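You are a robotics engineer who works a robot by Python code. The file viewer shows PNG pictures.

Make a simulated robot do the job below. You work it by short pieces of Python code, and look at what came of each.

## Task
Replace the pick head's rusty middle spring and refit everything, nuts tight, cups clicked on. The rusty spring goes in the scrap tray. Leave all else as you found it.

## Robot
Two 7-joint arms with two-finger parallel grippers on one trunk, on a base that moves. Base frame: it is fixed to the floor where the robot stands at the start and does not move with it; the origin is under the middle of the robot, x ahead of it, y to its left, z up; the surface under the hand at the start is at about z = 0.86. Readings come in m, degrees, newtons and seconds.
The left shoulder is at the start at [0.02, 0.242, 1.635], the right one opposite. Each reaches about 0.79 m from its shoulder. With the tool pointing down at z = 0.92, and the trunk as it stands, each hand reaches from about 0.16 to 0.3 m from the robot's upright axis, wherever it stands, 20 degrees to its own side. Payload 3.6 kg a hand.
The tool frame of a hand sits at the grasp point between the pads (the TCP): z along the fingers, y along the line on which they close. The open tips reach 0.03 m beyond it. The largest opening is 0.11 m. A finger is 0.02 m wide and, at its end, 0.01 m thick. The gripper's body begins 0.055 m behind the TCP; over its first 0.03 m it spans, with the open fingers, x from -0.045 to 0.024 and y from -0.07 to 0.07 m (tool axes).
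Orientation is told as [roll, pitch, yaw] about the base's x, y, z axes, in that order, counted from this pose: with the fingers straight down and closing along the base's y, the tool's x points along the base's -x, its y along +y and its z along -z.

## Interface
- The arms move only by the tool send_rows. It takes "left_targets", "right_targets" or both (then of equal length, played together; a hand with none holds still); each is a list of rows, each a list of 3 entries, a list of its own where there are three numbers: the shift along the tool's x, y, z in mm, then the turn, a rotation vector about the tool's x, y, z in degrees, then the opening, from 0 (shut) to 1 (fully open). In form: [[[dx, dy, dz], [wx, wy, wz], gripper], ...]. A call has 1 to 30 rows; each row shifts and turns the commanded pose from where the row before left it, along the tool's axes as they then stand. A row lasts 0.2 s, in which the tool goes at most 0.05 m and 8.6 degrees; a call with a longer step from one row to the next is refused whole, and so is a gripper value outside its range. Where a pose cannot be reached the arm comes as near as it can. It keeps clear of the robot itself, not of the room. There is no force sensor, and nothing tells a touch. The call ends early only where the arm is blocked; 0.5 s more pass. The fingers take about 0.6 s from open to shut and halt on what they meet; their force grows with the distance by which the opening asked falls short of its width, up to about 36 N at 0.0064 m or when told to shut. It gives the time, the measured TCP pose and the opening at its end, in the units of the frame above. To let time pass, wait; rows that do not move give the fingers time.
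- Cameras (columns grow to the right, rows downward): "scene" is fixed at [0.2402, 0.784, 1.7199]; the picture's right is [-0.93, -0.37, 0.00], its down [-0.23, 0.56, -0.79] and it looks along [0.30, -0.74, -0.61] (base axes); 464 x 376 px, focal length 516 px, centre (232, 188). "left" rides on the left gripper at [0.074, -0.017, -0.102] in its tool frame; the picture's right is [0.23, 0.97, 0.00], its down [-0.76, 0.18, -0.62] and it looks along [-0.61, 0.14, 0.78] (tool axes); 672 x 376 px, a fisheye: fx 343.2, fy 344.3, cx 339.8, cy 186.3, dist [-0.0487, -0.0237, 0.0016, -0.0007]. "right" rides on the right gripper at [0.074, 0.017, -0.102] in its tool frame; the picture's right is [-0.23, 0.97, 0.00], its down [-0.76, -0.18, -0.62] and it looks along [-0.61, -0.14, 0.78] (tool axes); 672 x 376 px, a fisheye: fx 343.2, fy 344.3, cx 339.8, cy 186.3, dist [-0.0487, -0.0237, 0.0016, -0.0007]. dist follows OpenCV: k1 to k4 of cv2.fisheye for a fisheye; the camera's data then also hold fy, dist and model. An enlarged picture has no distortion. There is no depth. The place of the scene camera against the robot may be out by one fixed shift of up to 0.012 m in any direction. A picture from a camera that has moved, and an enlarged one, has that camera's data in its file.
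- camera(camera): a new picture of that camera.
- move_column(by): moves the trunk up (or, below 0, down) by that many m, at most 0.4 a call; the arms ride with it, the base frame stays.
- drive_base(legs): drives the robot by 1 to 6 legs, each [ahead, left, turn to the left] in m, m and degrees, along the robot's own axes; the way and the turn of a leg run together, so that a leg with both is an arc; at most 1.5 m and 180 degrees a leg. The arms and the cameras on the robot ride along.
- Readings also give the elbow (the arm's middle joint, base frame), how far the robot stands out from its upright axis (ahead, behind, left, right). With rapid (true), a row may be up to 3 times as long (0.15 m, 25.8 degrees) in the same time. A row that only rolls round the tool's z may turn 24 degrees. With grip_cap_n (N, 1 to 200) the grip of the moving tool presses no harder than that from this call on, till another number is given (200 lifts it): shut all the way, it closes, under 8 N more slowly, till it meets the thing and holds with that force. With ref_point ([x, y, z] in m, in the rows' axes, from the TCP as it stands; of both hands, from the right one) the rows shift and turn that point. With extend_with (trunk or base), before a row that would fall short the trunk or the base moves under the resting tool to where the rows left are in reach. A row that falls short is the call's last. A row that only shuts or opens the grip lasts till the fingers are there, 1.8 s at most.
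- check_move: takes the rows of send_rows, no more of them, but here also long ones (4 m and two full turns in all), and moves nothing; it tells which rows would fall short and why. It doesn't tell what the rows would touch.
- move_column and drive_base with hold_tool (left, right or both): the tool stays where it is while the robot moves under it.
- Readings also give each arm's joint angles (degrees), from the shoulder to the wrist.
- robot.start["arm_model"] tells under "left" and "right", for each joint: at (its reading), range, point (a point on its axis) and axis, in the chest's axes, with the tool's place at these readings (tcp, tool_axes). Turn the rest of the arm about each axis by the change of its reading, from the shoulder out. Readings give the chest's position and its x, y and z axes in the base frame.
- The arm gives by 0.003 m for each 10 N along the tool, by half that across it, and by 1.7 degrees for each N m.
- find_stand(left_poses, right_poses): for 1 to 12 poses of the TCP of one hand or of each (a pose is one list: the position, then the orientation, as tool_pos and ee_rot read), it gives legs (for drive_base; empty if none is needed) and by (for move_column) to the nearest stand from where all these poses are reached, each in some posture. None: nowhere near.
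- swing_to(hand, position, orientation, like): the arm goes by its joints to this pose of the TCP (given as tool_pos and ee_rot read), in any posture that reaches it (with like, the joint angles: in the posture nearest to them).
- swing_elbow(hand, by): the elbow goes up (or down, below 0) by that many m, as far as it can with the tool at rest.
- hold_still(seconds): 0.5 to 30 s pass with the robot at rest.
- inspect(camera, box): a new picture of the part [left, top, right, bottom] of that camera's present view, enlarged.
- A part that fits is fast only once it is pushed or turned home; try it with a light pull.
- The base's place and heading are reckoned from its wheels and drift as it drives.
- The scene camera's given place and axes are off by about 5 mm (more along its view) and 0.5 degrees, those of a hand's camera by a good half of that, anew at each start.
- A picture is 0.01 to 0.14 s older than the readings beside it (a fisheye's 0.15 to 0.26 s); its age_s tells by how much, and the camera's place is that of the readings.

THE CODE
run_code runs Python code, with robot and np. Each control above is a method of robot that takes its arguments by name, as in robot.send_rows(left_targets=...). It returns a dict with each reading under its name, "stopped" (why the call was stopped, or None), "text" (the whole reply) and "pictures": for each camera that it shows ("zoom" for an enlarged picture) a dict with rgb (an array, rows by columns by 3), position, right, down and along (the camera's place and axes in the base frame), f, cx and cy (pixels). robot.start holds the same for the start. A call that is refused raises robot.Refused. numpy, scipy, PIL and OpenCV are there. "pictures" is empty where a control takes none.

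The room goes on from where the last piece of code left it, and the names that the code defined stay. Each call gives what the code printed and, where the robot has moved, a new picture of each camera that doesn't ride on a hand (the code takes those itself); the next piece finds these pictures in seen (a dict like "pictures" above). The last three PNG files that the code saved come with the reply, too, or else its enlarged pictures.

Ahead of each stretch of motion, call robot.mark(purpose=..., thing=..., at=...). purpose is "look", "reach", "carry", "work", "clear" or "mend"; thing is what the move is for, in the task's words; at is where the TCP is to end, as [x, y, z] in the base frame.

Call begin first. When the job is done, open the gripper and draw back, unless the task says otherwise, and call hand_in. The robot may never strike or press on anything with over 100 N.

Request:
begin()

```text
The code runs in /workdir/runs/start0.
time_s: 0.0
left_tool_pos: [0.4594, 0.121, 1.1691]
left_ee_rot: [0.0, 0.1, 0.0]
left_gripper_width: 0.1102
left_joint angles: [27.7, -1.3, -23.0, 67.1, 47.1, -114.1, 59.3]
left_elbow: [0.1845, 0.2249, 1.3738]
right_tool_pos: [0.4371, -0.2074, 1.1909]
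right_ee_rot: [0.0, 0.0, 0.0]
right_gripper_width: 0.1099
right_joint angles: [27.7, 21.2, -36.3, 82.6, 71.0, -115.9, 68.8]
right_elbow: [0.1783, -0.3387, 1.3813]
trunk travel left (down, up): [-0.748, 0.015]
robot x, y, heading: [-0.0, 0.0003, -0.3]
stands out: [0.518, 0.27, 0.3, 0.415]
chest position: [-0.0006, -0.0002, 1.6344]
chest axes: [[1.0, 0.0, 0.0], [0.0, 1.0, 0.0001], [0.0, -0.0001, 1.0]]
at 0 s; pictures: scene
```

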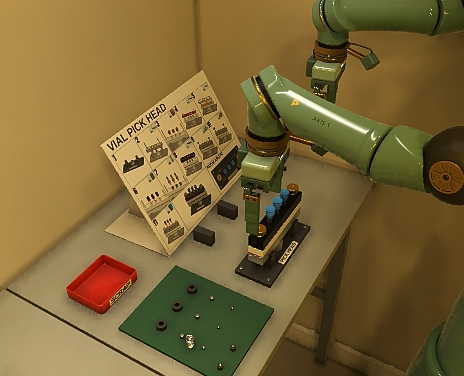

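```python
from PIL import Image
import cv2, json
print(robot.start.keys())
print(robot.start['text'])
def save(p,name):
    Image.fromarray(p['rgb']).save(name)
r=robot.inspect(camera='scene',box=[95,60,255,260]); save(r['pictures']['zoom'],'a.png'); print(r['text'])
r=robot.camera(camera='left'); save(r['pictures']['left'],'b.png'); L0=r['pictures']['left']; print(r['text'])
r=robot.camera(camera='right'); save(r['pictures']['right'],'c.png'); R0=r['pictures']['right']
print({k:v for k,v in L0.items() if k!='rgb'})
print(robot.start['arm_model'])
```

```text
dict_keys(['stopped', 'text', 'time_s', 'left_tool_pos', 'left_ee_rot', 'left_gripper_width', 'left_joint angles', 'left_elbow', 'right_tool_pos', 'right_ee_rot', 'right_gripper_width', 'right_joint angles', 'right_elbow', 'trunk travel left (down, up)', 'robot x, y, heading', 'stands out', 'chest position', 'chest axes', 'pictures', 'arm_model'])
time_s: 0.0
left_tool_pos: [0.4594, 0.121, 1.1691]
left_ee_rot: [0.0, 0.1, 0.0]
left_gripper_width: 0.1102
left_joint angles: [27.7, -1.3, -23.0, 67.1, 47.1, -114.1, 59.3]
left_elbow: [0.1845, 0.2249, 1.3738]
right_tool_pos: [0.4371, -0.2074, 1.1909]
right_ee_rot: [0.0, 0.0, 0.0]
right_gripper_width: 0.1099
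right_joint angles: [27.7, 21.2, -36.3, 82.6, 71.0, -115.9, 68.8]
right_elbow: [0.1783, -0.3387, 1.3813]
trunk travel left (down, up): [-0.748, 0.015]
robot x, y, heading: [-0.0, 0.0003, -0.3]
stands out: [0.518, 0.27, 0.3, 0.415]
chest position: [-0.0006, -0.0002, 1.6344]
chest axes: [[1.0, 0.0, 0.0], [0.0, 1.0, 0.0001], [0.0, -0.0001, 1.0]]
1.88 times; it has an f, cx and cy of its own
taken
{'position': array([0.387 , 0.1043, 1.2717]), 'right': array([-2.255e-01,  9.742e-01,  1.000e-04]), 'down': array([0.7619, 0.1762, 0.6233]), 'along': array([ 0.6072,  0.1406, -0.782 ]), 'f': 343.2, 'cx': 339.8, 'cy': 186.3, 'fy': 344.3, 'dist': array([-0.0487, -0.0237,  0.0016, -0.0007]), 'model': 'fisheye', 'age_s': 0.171}
{'left': {'at': [27.66, -1.3, -22.98, 67.09, 47.06, -114.14, 59.33], 'range': [[-66.0, 170.0], [-23.0, 147.0], [-147.0, 147.0], [2.0, 144.0], [-164.0, 164.0], [-164.0, 164.0], [-172.0, 172.0]], 'point': [[0.0194, 0.1738, 0.0002], [0.0194, 0.2418, 0.0002], [0.0628, 0.2397, -0.0826], [0.1879, 0.2234, -0.2633], [0.2767, 0.1932, -0.2868], [0.4584, 0.1211, -0.2757], [0.4584, 0.1211, -0.3307]], 'axis': [[0.0, -1.0, 0.0001], [0.8856, 0.0, 0.4645], [-0.4644, 0.0227, 0.8853], [-0.3554, -0.9204, -0.1628], [-0.928, 0.3683, -0.0565], [-0.7448, -0.4418, 0.5001], [-0.0001, 0.0, 1.0]], 'slides': [False, False, False, False, False, False, False], 'tcp': [0.4585, 0.1211, -0.4657], 'tool_axes': [[-1.0, 0.0, -0.0001], [0.0, 1.0, 0.0], [0.0001, 0.0, -1.0]]}, 'right': {'at': [27.72, 21.18, -36.34, 82.6, 70.97, -115.91, 68.82], 'range': [[-66.0, 170.0], [-23.0, 147.0], [-147.0, 147.0], [2.0, 144.0], [-164.0, 164.0], [-164.0, 164.0], [-172.0, 172.0]], 'point': [[0.0194, -0.1736, 0.0003], [0.0194, -0.2416, 0.0003], [0.06, -0.2754, -0.077], [0.1785, -0.3383, -0.2518], [0.2674, -0.3046,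 -0.2692], [0.4362, -0.2064, -0.254], [0.4362, -0.2064, -0.309]], 'axis': [[0.0, -1.0, 0.0001], [-0.8851, 0.0, -0.4654], [0.434, -0.3614, -0.8252], [0.389, -0.751, 0.5335], [0.8618, 0.5014, 0.0775], [0.8074, -0.3129, -0.5001], [0.0001, 0.0, -1.0]], 'slides': [False, False, False, False, False, False, False], 'tcp': [0.4362, -0.2064, -0.444], 'tool_axes': [[-1.0, 0.0001, -0.0001], [0.0001, 1.0, 0.0], [0.0001, 0.0, -1.0]]}}
at 0 s; pictures: a.png, b.png, c.png
```

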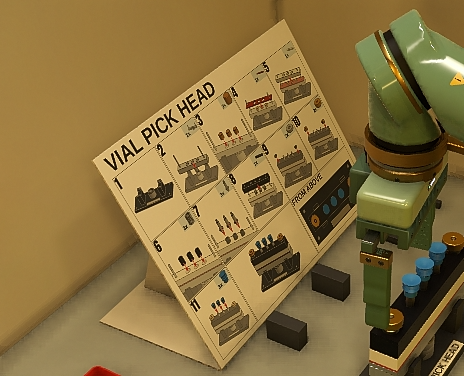

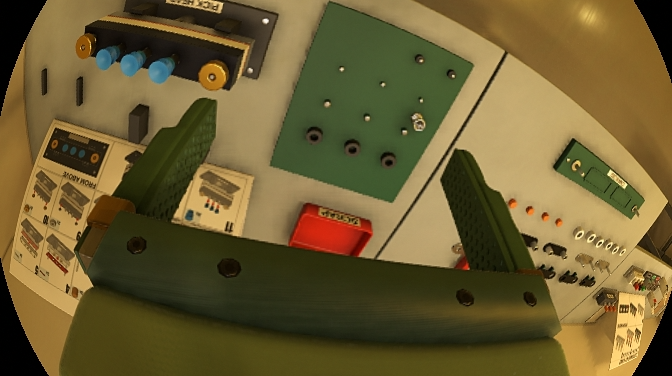

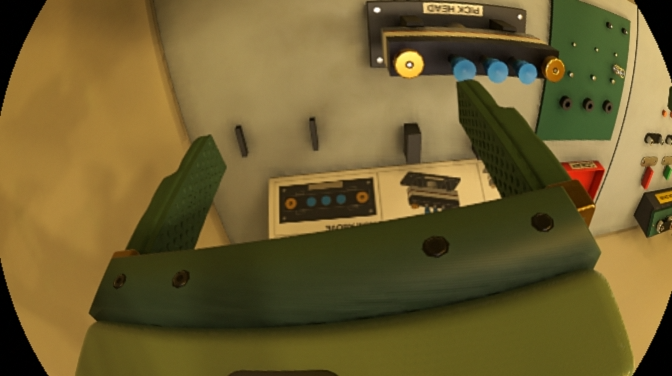

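```python
def zoom(cam,box,name,scale=2):
    r=robot.inspect(camera=cam,box=box); p=r['pictures']['zoom']
    im=Image.fromarray(p['rgb']); im=im.resize((im.width*scale,im.height*scale),Image.LANCZOS); im.save(name); print(r['text'],p['rgb'].shape)
    return p
zoom('scene',[110,110,190,190],'a.png')
zoom('scene',[160,80,240,160],'b.png')
zoom('scene',[135,165,215,245],'c.png')
```

```text
4.70 times; it has an f, cx and cy of its own (376, 464, 3)
4.70 times; it has an f, cx and cy of its own (376, 464, 3)
4.70 times; it has an f, cx and cy of its own (376, 464, 3)
at 0 s; pictures: a.png, b.png, c.png
```

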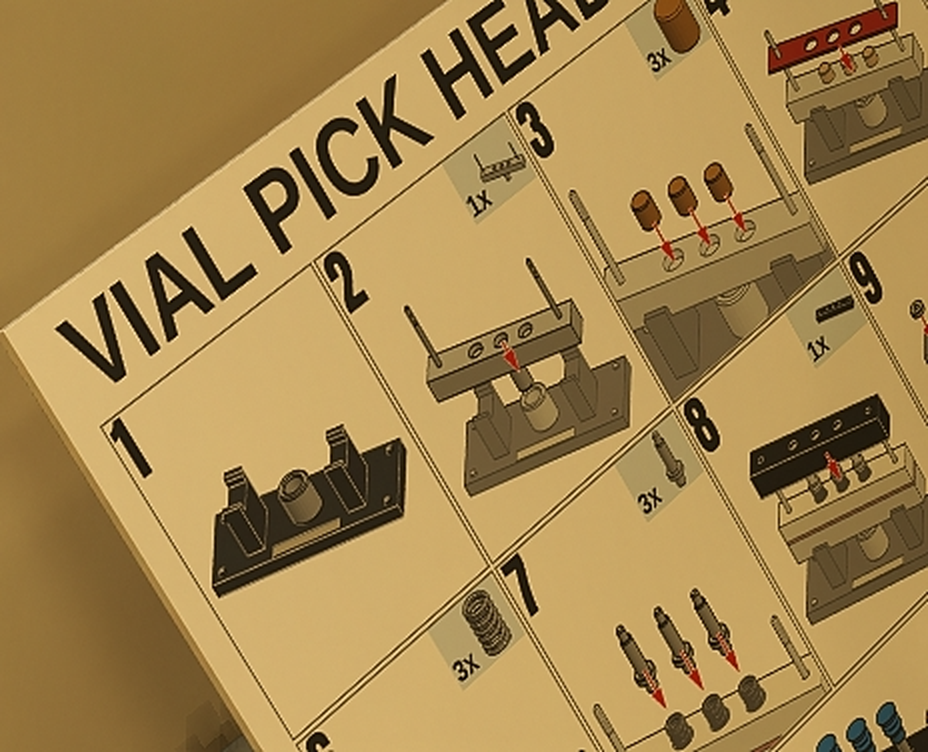

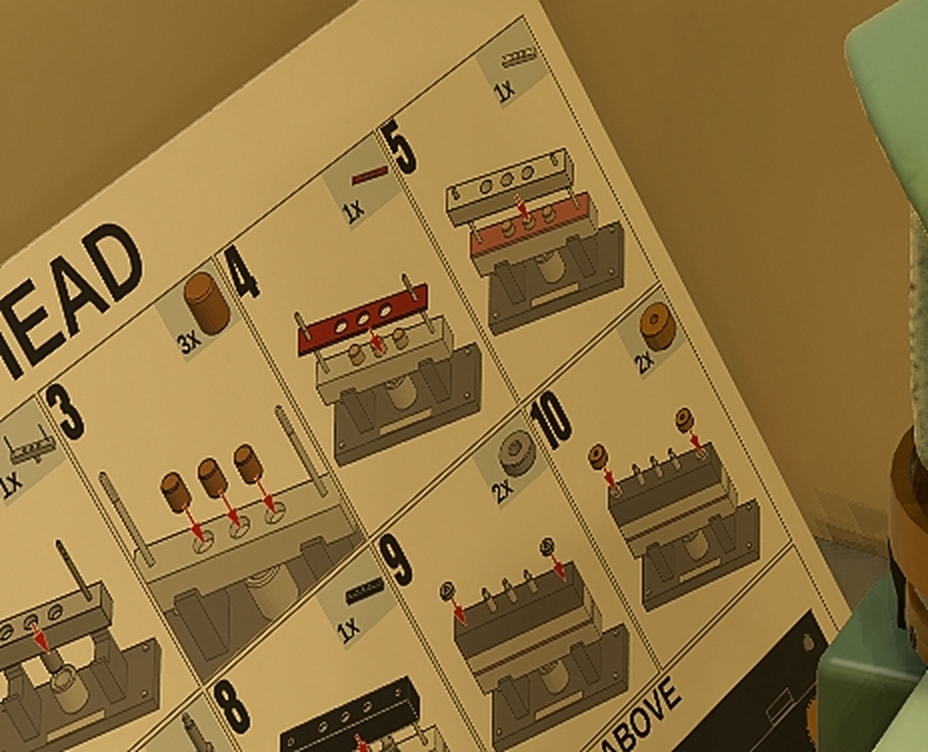

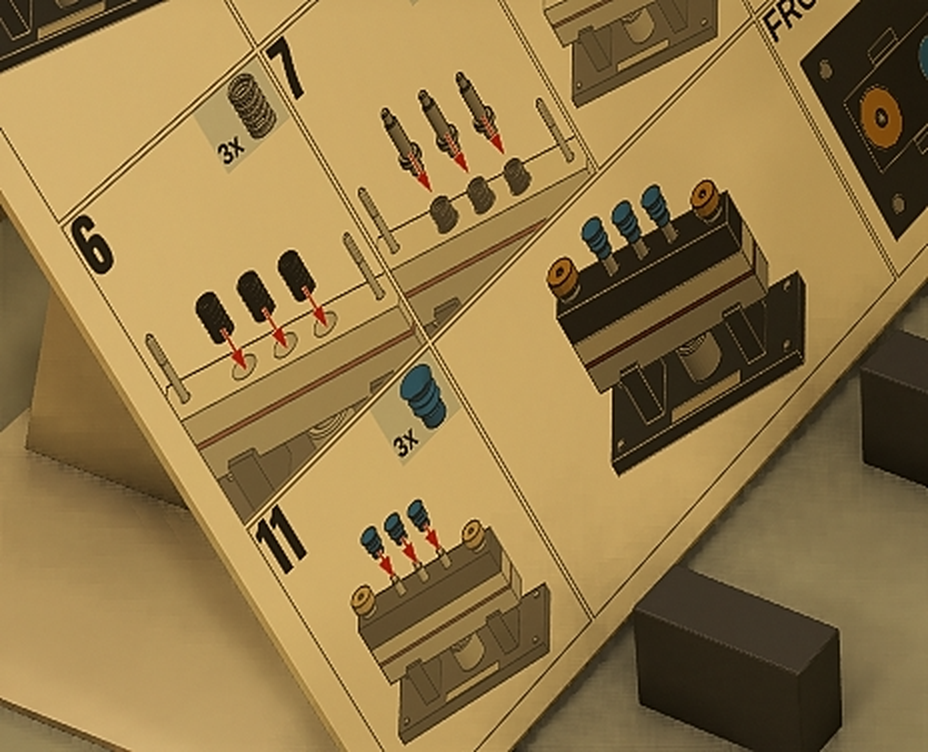

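```python
zoom('scene',[228,175,318,295],'a.png')
zoom('scene',[115,255,280,376],'b.png')
zoom('scene',[150,280,230,360],'c.png')
```

```text
3.13 times; it has an f, cx and cy of its own (376, 464, 3)
2.81 times; it has an f, cx and cy of its own (376, 464, 3)
4.70 times; it has an f, cx and cy of its own (376, 464, 3)
at 0 s; pictures: a.png, b.png, c.png
```

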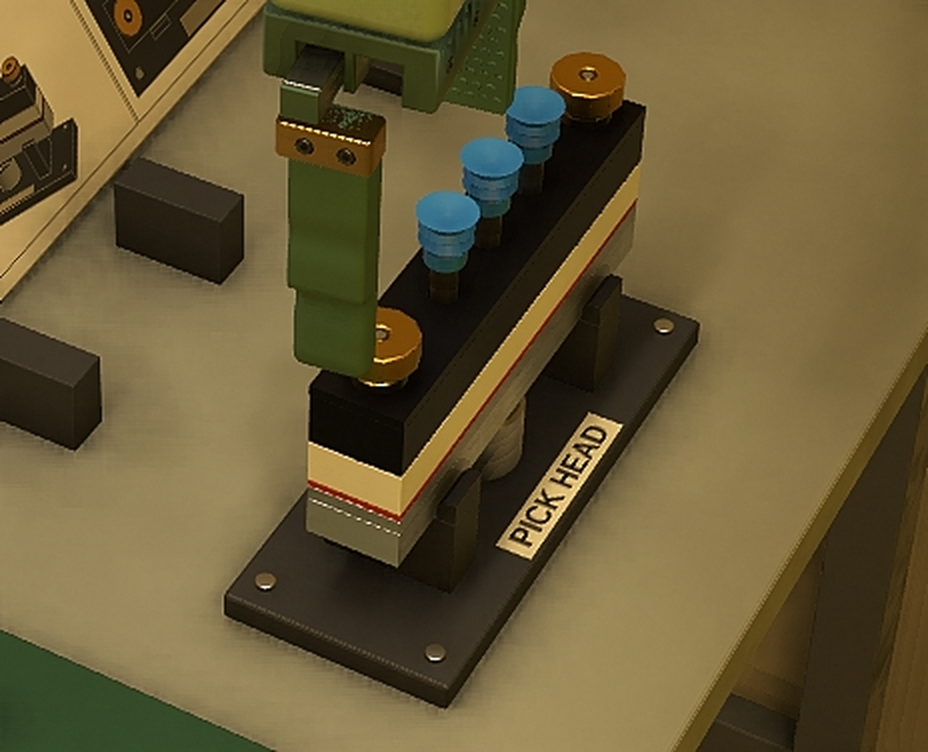

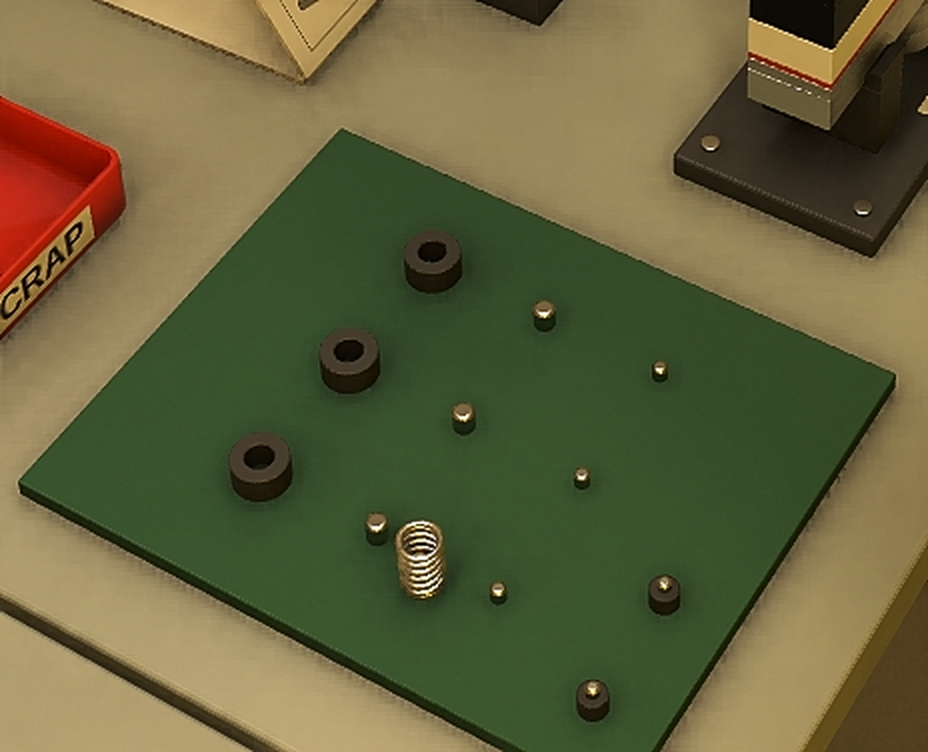

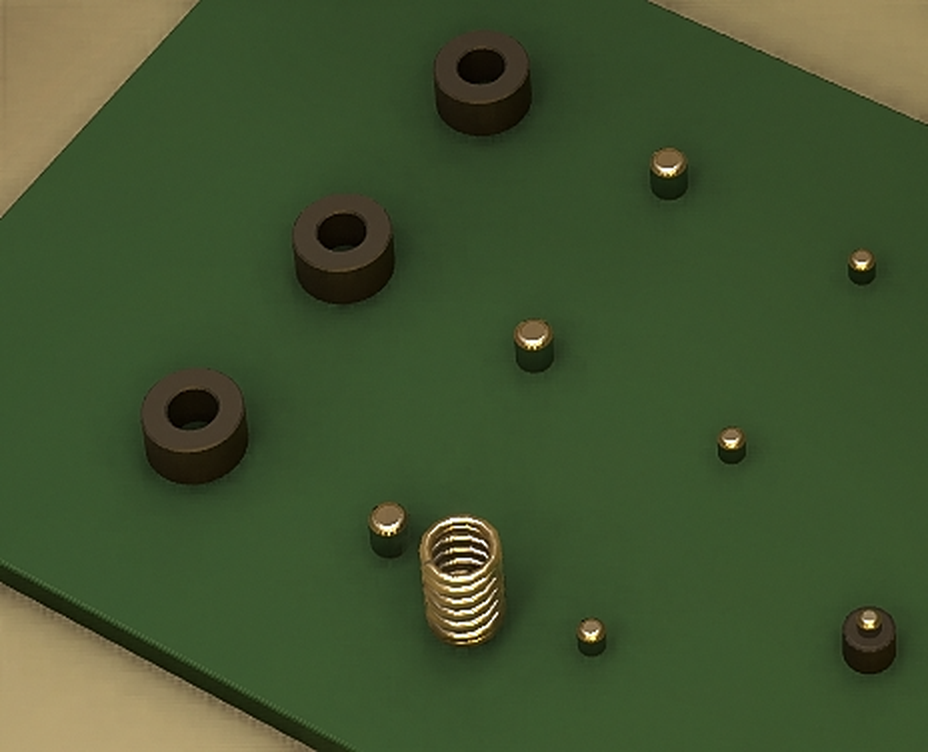

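```python
zoom('left',[60,0,290,130],'a.png')
zoom('left',[270,0,490,210],'b.png')
zoom('right',[360,0,580,110],'c.png')
```

```text
1.42 times; it has an f, cx and cy of its own (672, 672, 3)
2.49 times; it has an f, cx and cy of its own (672, 672, 3)
1.90 times; it has an f, cx and cy of its own (672, 672, 3)
at 0 s; pictures: a.png, b.png, c.png
```

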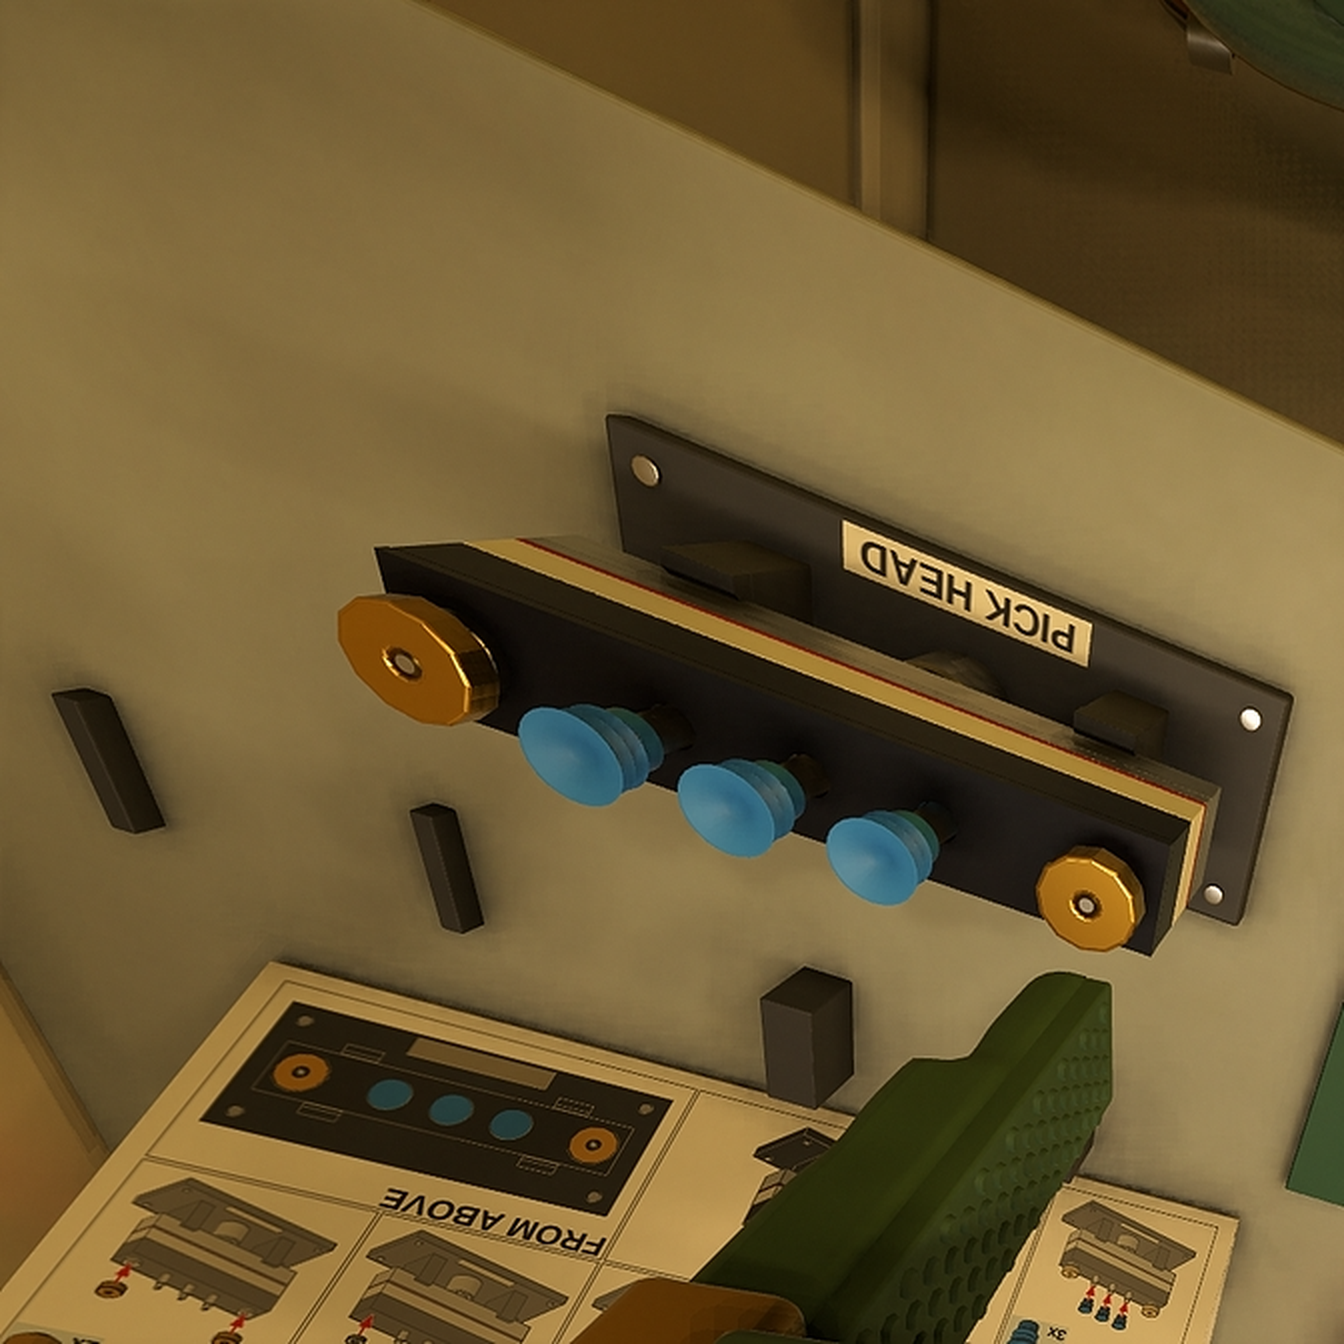

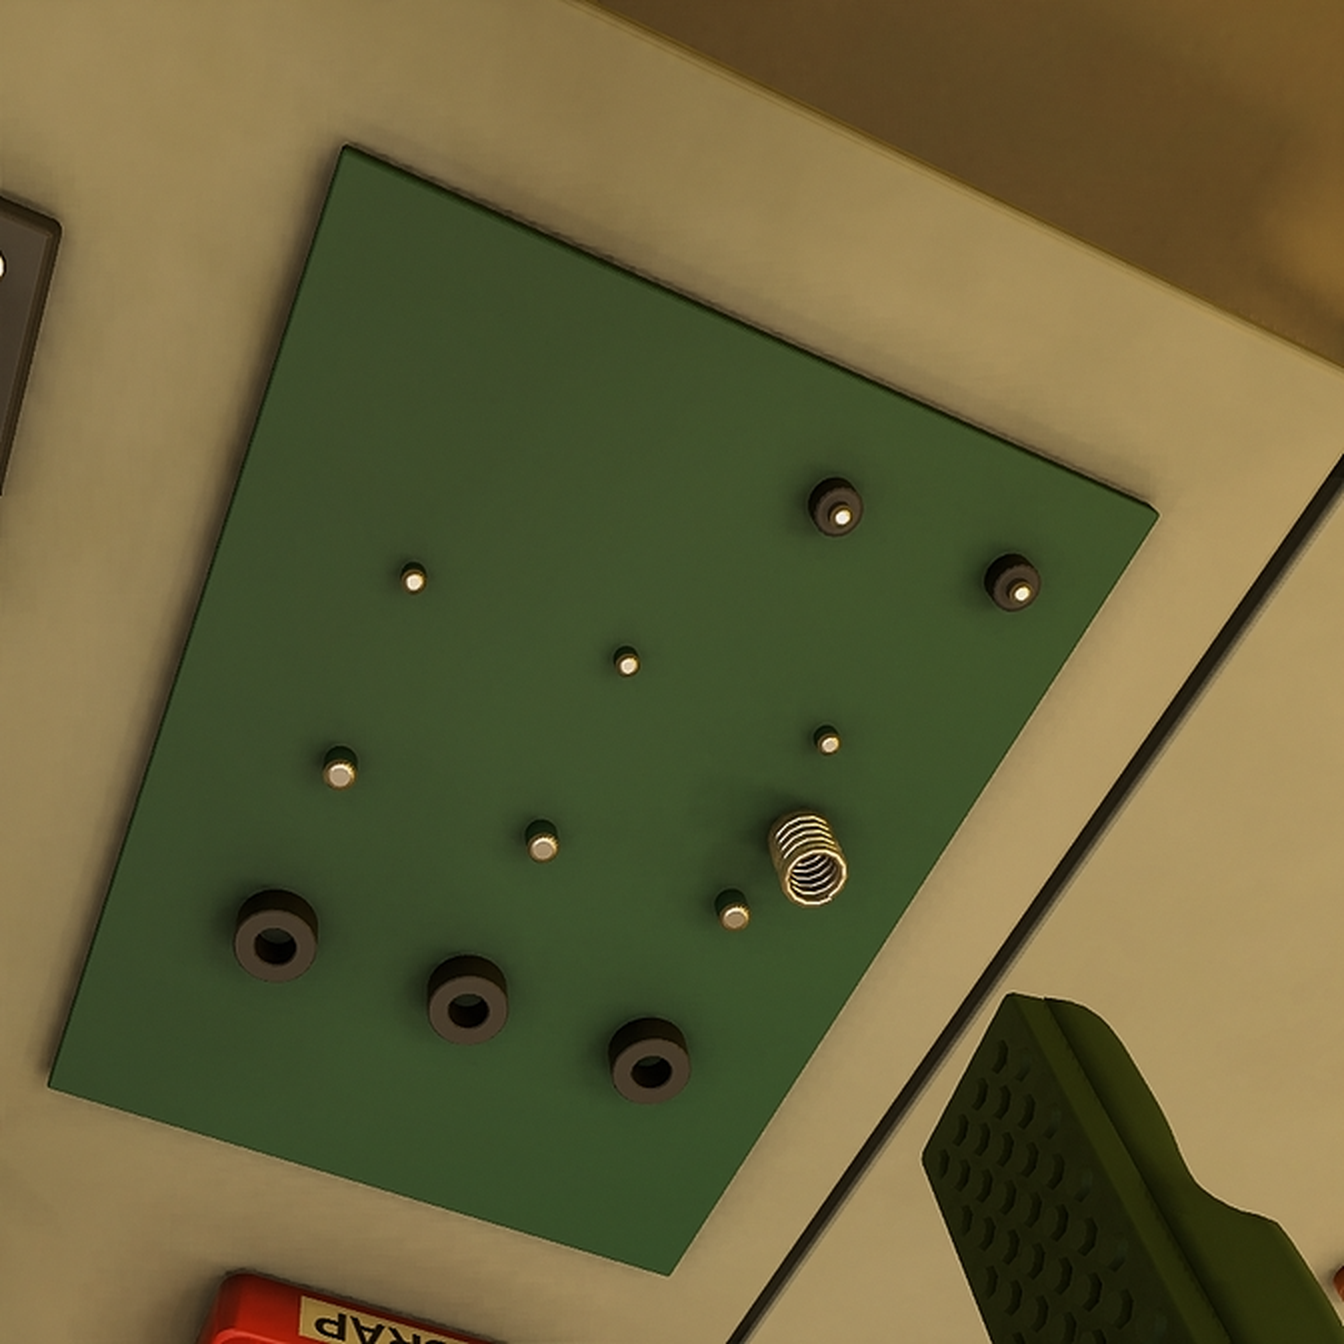

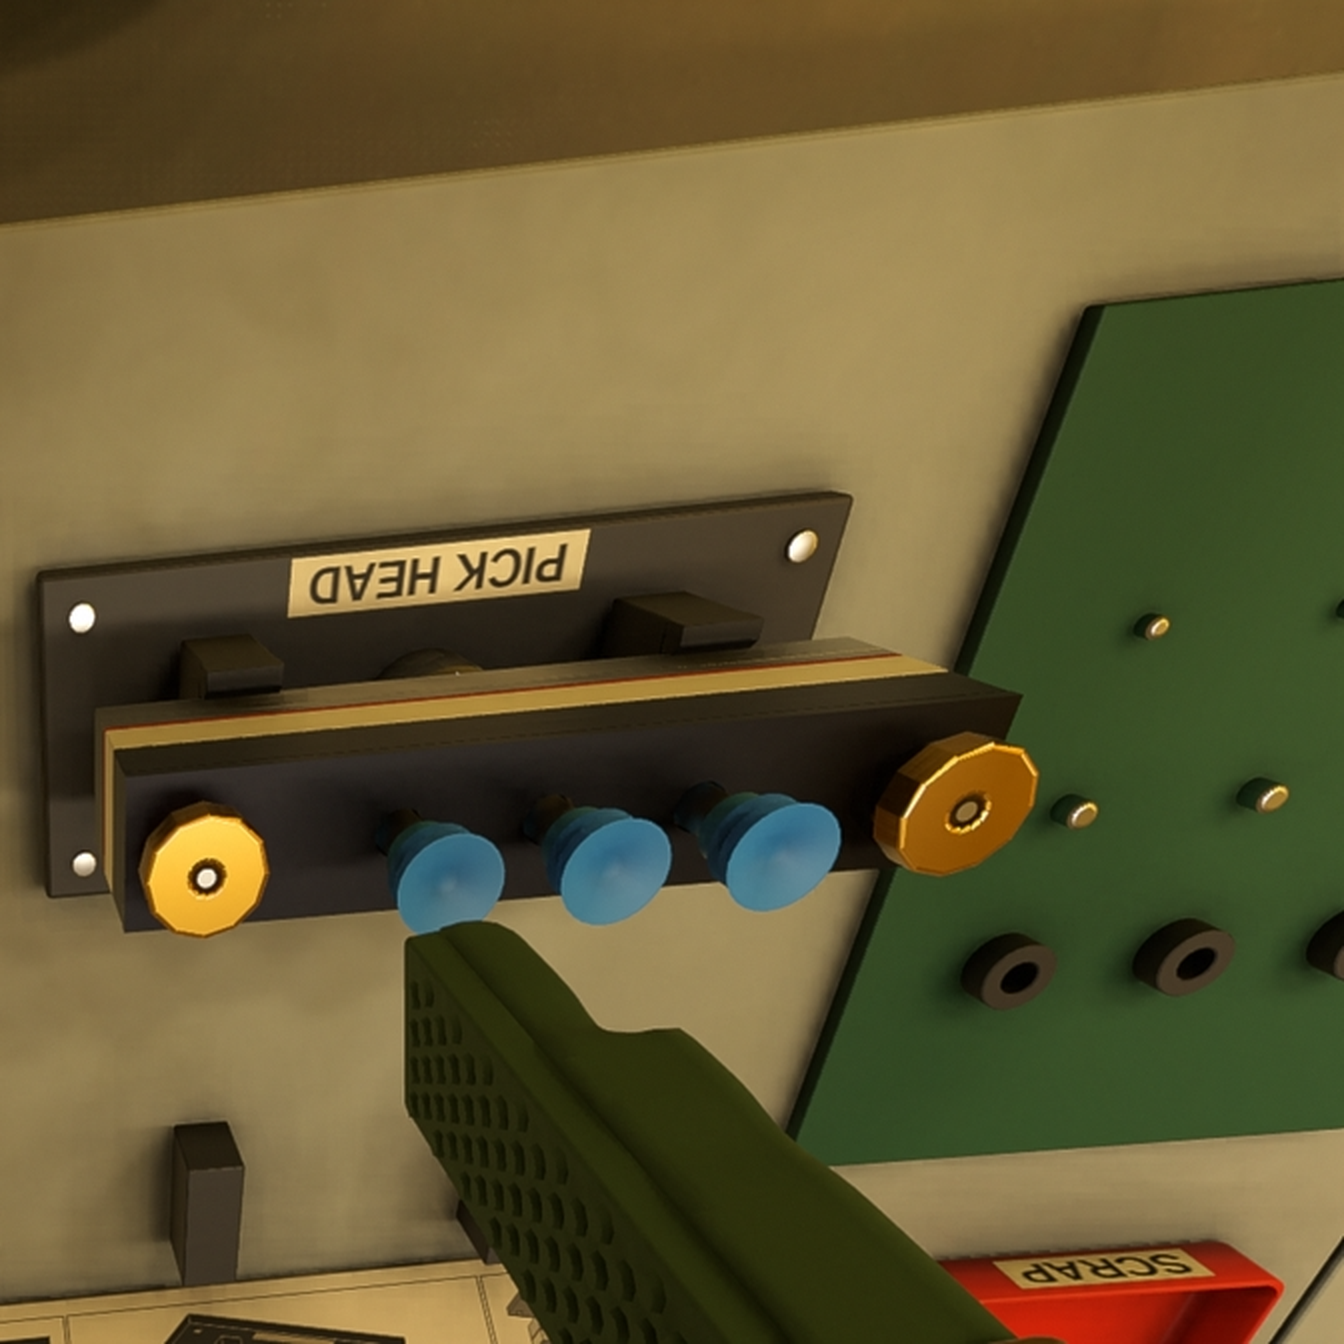

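```python
from scipy.spatial.transform import Rotation as Rot
from scipy.optimize import least_squares
np.set_printoptions(precision=4,suppress=True,linewidth=150)
def Z(cam,box):
    return robot.inspect(camera=cam,box=box)['pictures']['zoom']
def ray(p,u,v,s=1):
    # u,v in picture scaled by s
    u=(u+0.5)/s-0.5; v=(v+0.5)/s-0.5
    x=(u-p['cx'])/p['f']; y=(v-p['cy'])/p.get('fy',p['f'])
    if p.get('model')=='fisheye':
        td=np.hypot(x,y); t=td; k=p['dist']
        for _ in range(20):
            t=td/(1+k[0]*t**2+k[1]*t**4+k[2]*t**6+k[3]*t**8)
        sc=np.tan(t)/max(td,1e-9); x*=sc;y*=sc
    d=x*np.array(p['right'])+y*np.array(p['down'])+np.array(p['along'])
    return np.array(p['position']),d/np.linalg.norm(d)
def proj(p,X,s=1):
    d=np.array(X)-np.array(p['position'])
    x=d@p['right'];y=d@p['down'];z=d@p['along']
    if p.get('model')=='fisheye':
        r=np.hypot(x,y);t=np.arctan2(r,z);k=p['dist']
        td=t*(1+k[0]*t**2+k[1]*t**4+k[2]*t**6+k[3]*t**8)
        x=x/r*td;y=y/r*td
    else: x/=z;y/=z
    u=x*p['f']+p['cx'];v=y*p.get('fy',p['f'])+p['cy']
    return np.array([(u+0.5)*s-0.5,(v+0.5)*s-0.5])
def tri(rays):
    A=np.zeros((3,3));b=np.zeros(3)
    for o,d in rays:
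        M=np.eye(3)-np.outer(d,d);A+=M;b+=M@o
    X=np.linalg.solve(A,b)
    return X,[float(np.linalg.norm(np.cross(X-o,d))) for o,d in rays]
def onz(r,z):
    o,d=r; return o+d*(z-o[2])/d[2]
S1=Z('scene',[228,175,318,295]);S2=Z('scene',[115,255,280,376]);S3=Z('scene',[150,280,230,360])
L1=Z('left',[60,0,290,130]);L2=Z('left',[270,0,490,210]);R1=Z('right',[360,0,580,110])
for p in (S1,L1): print({k:v for k,v in p.items() if k!='rgb'})
obs={
'studR':[(S1,589,74),(L1,402,662),(R1,206,878)],
'studL':[(S1,382,334),(L1,1086,905),(R1,966,811)],
'cupR':[(S1,535,105),(L1,569,756),(R1,451,885)],
'cupM':[(S1,492,157),(L1,726,809),(R1,615,870)],
'cupL':[(S1,447,211),(L1,873,860),(R1,783,856)],
'boltNR':[(S1,663,325),(L1,646,470),(R1,82,617)],
'boltNL':[(S1,435,652),(L1,1250,718),(R1,802,546)],
'cov_NR':[(S1,645,104),(L1,375,548),(R1,125,776)],
'cov_NL':[(S1,404,419),(L1,1190,820),(R1,1022,695)],
'matNR':[(S2,895,374),(L2,345,147),(R1,1100,307)],
's1':[(S2,660,367),(L2,414,582),(R1,1158,627)],
'b1':[(S2,544,309),(L2,339,775),(R1,1082,814)],
'b2':[(S2,463,411),(L2,543,847),(R1,1272,797)],
'ring1':[(S2,432,250),(L2,275,945),(R1,1019,975)],
'ring2':[(S2,349,350),(L2,468,1010),(R1,1196,962)],
's2':[(S2,582,474),(L2,628,665)],
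's3':[(S2,498,588),(L2,829,745)],
'b3':[(S2,376,521),(L2,735,916)],
'ring3':[(S2,259,457),(L2,651,1070)],
'post1':[(S2,664,582),(L2,842,517)],
'post2':[(S2,593,688),(L2,1022,593)],
'spring':[(S2,419,539),(L2,816,877)],
}
for k,o in obs.items():
    rs=[ray(p,u,v,2) for p,u,v in o]
    X,e=tri(rs); s=f"{k:8s} {X} {np.array(e)*1000}"
    if len(o)==3: X2,e2=tri(rs[1:]); s+=f"  LR {X2} {e2[0]*1000:.2f}"
    print(s)
```

```text
{'position': array([0.2402, 0.784 , 1.7199]), 'right': array([-0.9278, -0.3731,  0.    ]), 'down': array([-0.2268,  0.564 , -0.794 ]), 'along': array([ 0.2962, -0.7367, -0.6079]), 'f': 1618.4, 'cx': 103.5, 'cy': 40.7, 'age_s': 0.048}
{'position': array([0.387 , 0.1043, 1.2717]), 'right': array([-0.2255,  0.9742,  0.0001]), 'down': array([0.7619, 0.1762, 0.6233]), 'along': array([ 0.6072,  0.1406, -0.782 ]), 'f': 488.8, 'cx': 744.2, 'cy': 623.5, 'age_s': 0.171}
studR    [ 0.4726 -0.1483  0.9959] [ 8.7579 10.4918  1.941 ]  LR [ 0.4787 -0.1486  0.9909] 5.60
studL    [0.4954 0.014  0.9969] [ 8.2694 10.0717  2.4996]  LR [0.5014 0.0153 0.9933] 5.65
cupR     [ 0.4792 -0.1005  1.0145] [ 8.3162 10.2057  2.2185]  LR [ 0.485  -0.1002  1.0104] 5.62
cupM     [ 0.4839 -0.0669  1.0145] [7.9372 9.9245 2.4264]  LR [ 0.4897 -0.0662  1.0104] 5.53
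cupL     [ 0.4888 -0.0331  1.0148] [7.6392 9.6549 2.5649]  LR [ 0.4944 -0.0321  1.0109] 5.45
boltNR   [ 0.4371 -0.1594  0.8744] [ 9.0306 11.0688  2.0831]  LR [ 0.4424 -0.1595  0.8688] 6.27
boltNL   [0.4647 0.0344 0.8751] [ 8.5704 10.5985  2.135 ]  LR [0.4699 0.0357 0.8716] 6.16
cov_NR   [ 0.4532 -0.1618  0.9769] [ 8.5104 10.806   2.4229]  LR [ 0.4587 -0.162   0.9713] 6.11
cov_NL   [0.4782 0.0339 0.977 ] [6.3129 6.7562 2.9348]  LR [0.4839 0.0371 0.9682] 1.67
matNR    [0.4289 0.1024 0.8674] [ 8.5502 10.6626  2.1759]  LR [0.4337 0.1045 0.8633] 6.23
s1       [0.5084 0.1359 0.8755] [ 8.3129 10.4952  2.3852]  LR [0.5137 0.1377 0.8727] 6.25
b1       [0.5573 0.1286 0.879 ] [ 7.8167 10.1116  2.6333]  LR [0.5628 0.1301 0.8764] 6.14
b2       [0.5651 0.1827 0.8789] [7.5017 9.793  2.5504]  LR [0.57   0.1842 0.8772] 6.02
ring1    [0.6056 0.1215 0.8836] [6.7638 9.4129 3.1247]  LR [0.6115 0.1232 0.8803] 5.95
ring2    [0.6137 0.1755 0.8833] [7.1893 9.3742 2.5905]  LR [0.6188 0.1768 0.8818] 5.78
s2       [0.5165 0.1908 0.8776] [9.2324 9.2324]
s3       [0.5248 0.2446 0.8769] [9.2734 9.2734]
b3       [0.5732 0.2374 0.8811] [8.4845 8.4845]
ring3    [0.6215 0.2303 0.8851] [8.1014 8.1014]
post1    [0.4721 0.2253 0.8814] [9.549 9.549]
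post2    [0.4787 0.2717 0.881 ] [9.5958 9.5958]
spring   [0.5512 0.2479 0.8952] [8.7322 8.7322]
at 0 s; pictures: 017_zoom.png, 018_zoom.png, 019_zoom.png
```

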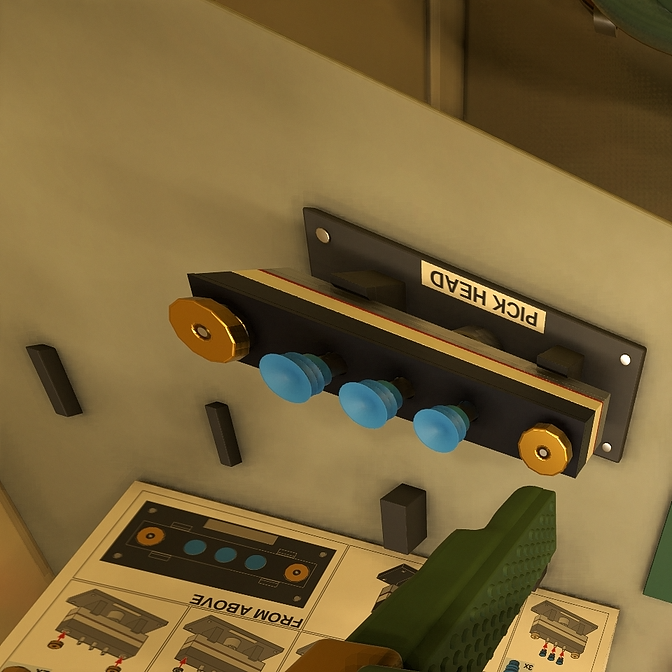

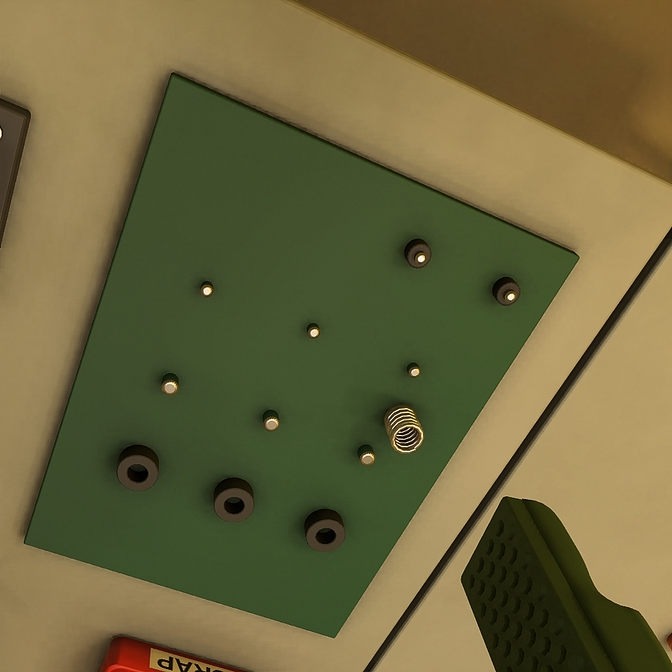

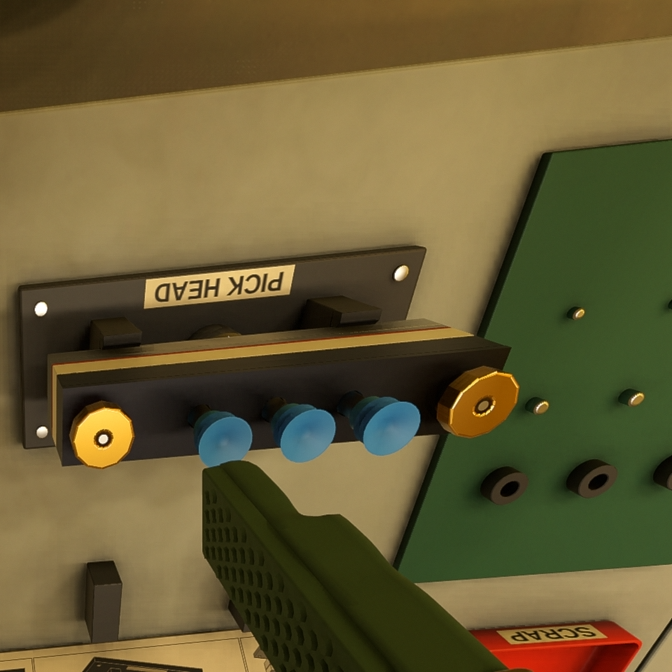

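```python
S0=robot.camera(camera='scene')['pictures']['scene']
S4=zoom('scene',[55,235,155,325],'a.png')
S5=zoom('scene',[170,185,260,265],'b.png')
R2=zoom('right',[220,90,440,200],'c.png',1)
for n,(u,v) in dict(edge1=(350,225),edge2=(263,370),trayc=(103,285)).items(): print(n,onz(ray(S0,u,v),0.86))
poses=[[0.478,-0.149,1.02,0,0,-98],[0.478,-0.149,1.10,0,0,-98],[0.50,0.015,1.02,0,0,-98],[0.514,0.138,0.90,0,0,-98],[0.48,0.27,0.90,0,0,-98],[0.61,0.123,0.92,0,0,-98],[0.555,0.248,0.91,0,0,-98],[0.6,-0.07,0.93,0,0,-98]]
r=robot.find_stand(left_poses=poses); print(r['text'])
r=robot.find_stand(left_poses=poses+[[0.73,0.2,0.93,0,0,-98]]); print(r['text'])
```

```text
4.18 times; it has an f, cx and cy of its own (376, 464, 3)
4.70 times; it has an f, cx and cy of its own (376, 464, 3)
2.83 times; it has an f, cx and cy of its own (672, 672, 3)
edge1 [ 0.3281 -0.2269  0.86  ]
edge2 [0.3958 0.2412 0.86  ]
trayc [0.7915 0.1733 0.86  ]
legs: [[0.15, -0.075, 0.0]]
by: -0.4
legs: [[0.225, 0.0, 0.0]]
by: -0.4
at 0 s; pictures: scene, a.png, b.png, c.png
```

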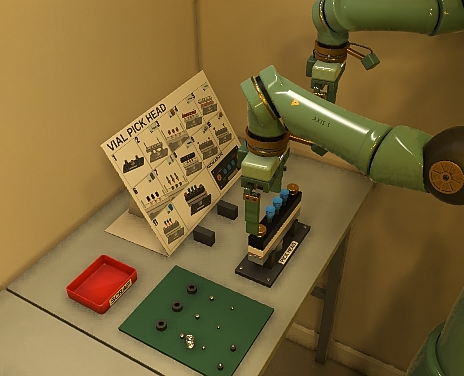

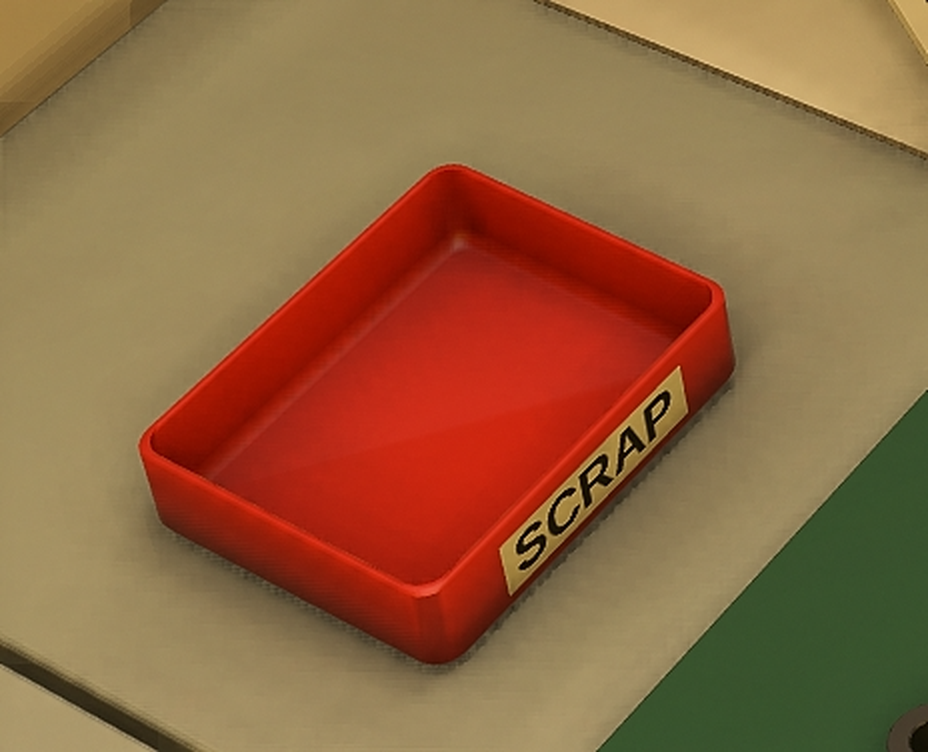

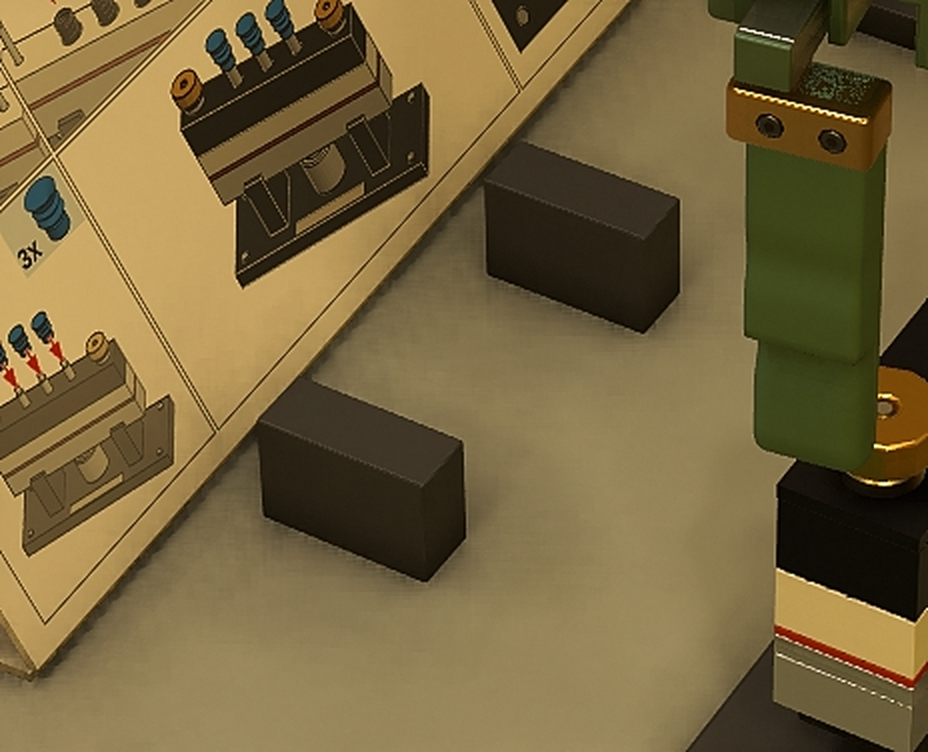

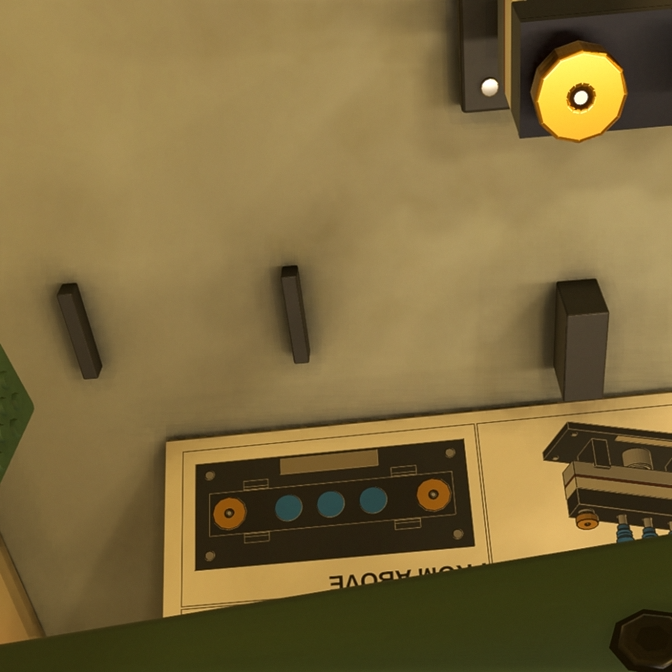

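```python
S6=zoom('scene',[270,210,464,376],'a.png')
S7=zoom('scene',[270,0,464,200],'b.png')
for n,(u,v,z) in dict(leg=(321,362,0),wall1=(290,340,0.1),wall2=(375,365,0.1),tabcorner=(374,181,0.86),tabR2=(290,153,0.86),cardbl=(167,256,0.86),cardback=(105,231,0.86)).items(): print(n,onz(ray(S0,u,v),z))
print('tray',[onz(ray(S4,u,v,2),0.885) for u,v in [(450,163),(725,290),(430,597),(138,440)]])
print('rest1 bottom',[onz(ray(S5,u,v,2),0.86) for u,v in [(264,516),(427,582),(466,538)]])
print('rest2 bottom',[onz(ray(S5,u,v,2),0.86) for u,v in [(487,274),(645,333),(680,293)]])
print('rest1 top',[onz(ray(S5,u,v,2),0.89) for u,v in [(258,421),(424,485),(464,441)]])
print('rest L',tri([ray(L1,760,998,2),ray(S5,300,377,2)]),tri([ray(L1,853,980,2),ray(S5,424,485,2)]))
AM=robot.start['arm_model']
def fk(side,q):
    m=AM[side]; p=np.array(m['tcp']); R=np.array(m['tool_axes']).T
    pts=[np.array(x) for x in m['point']]
    el=pts[3].copy()
    for i in range(6,-1,-1):
        Ri=Rot.from_rotvec(np.array(m['axis'][i])/np.linalg.norm(m['axis'][i])*np.radians(q[i]-m['at'][i])).as_matrix()
        p=pts[i]+Ri@(p-pts[i]); R=Ri@R
        if i<3: el=pts[i]+Ri@(el-pts[i])
    return p,R,el
R0m=np.diag([-1.,1,-1])
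def Rrpy(rpy): return Rot.from_euler('xyz',rpy,degrees=True).as_matrix()@R0m
def ik(side,p,R,chest,head,q0=None):
    m=AM[side]; Rc=Rot.from_euler('z',head,degrees=True).as_matrix()
    pc=Rc.T@(np.array(p)-chest); Rt=Rc.T@R
    q0=np.array(m['at'] if q0 is None else q0); lo,hi=np.array(m['range']).T
    def f(q):
        a,b,_=fk(side,q); return np.r_[(a-pc)*1000,Rot.from_matrix(b@Rt.T).as_rotvec()*300,(q-q0)*0.005]
    s=least_squares(f,np.clip(q0,lo+3.1,hi-3.1),bounds=(lo+3,hi-3))
    return s.x,np.linalg.norm(s.fun[:6]),Rc@fk(side,s.x)[2]+chest
```

```text
2.27 times; it has an f, cx and cy of its own (376, 464, 3)
1.88 times; it has an f, cx and cy of its own (376, 464, 3)
leg [ 0.3579 -0.4164  0.    ]
wall1 [ 0.4813 -0.3952  0.1   ]
wall2 [ 0.1695 -0.4065  0.1   ]
tabcorner [ 0.3038 -0.4356  0.86  ]
tabR2 [ 0.562  -0.4836  0.86  ]
cardbl [0.7026 0.0411 0.86  ]
cardback [0.8851 0.0211 0.86  ]
tray [array([0.8261, 0.1124, 0.885 ]), array([0.7325, 0.1257, 0.885 ]), array([0.7473, 0.2421, 0.885 ]), array([0.8445, 0.2267, 0.885 ])]
rest1 bottom [array([ 0.6683, -0.0319,  0.86  ]), array([ 0.6195, -0.0253,  0.86  ]), array([ 0.6167, -0.0438,  0.86  ])]
rest2 bottom [array([ 0.6529, -0.1418,  0.86  ]), array([ 0.6037, -0.1351,  0.86  ]), array([ 0.601, -0.154,  0.86 ])]
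rest1 top [array([ 0.6698, -0.0347,  0.89  ]), array([ 0.621 , -0.0286,  0.89  ]), array([ 0.6182, -0.0473,  0.89  ])]
rest L (array([ 0.8213, -0.364 ,  0.5782]), [0.005573761488462433, 0.005573761488462349]) (array([ 0.7134, -0.2214,  0.6956]), [0.00306857306060399, 0.003068573060603819])
at 0 s; pictures: a.png, b.png
```

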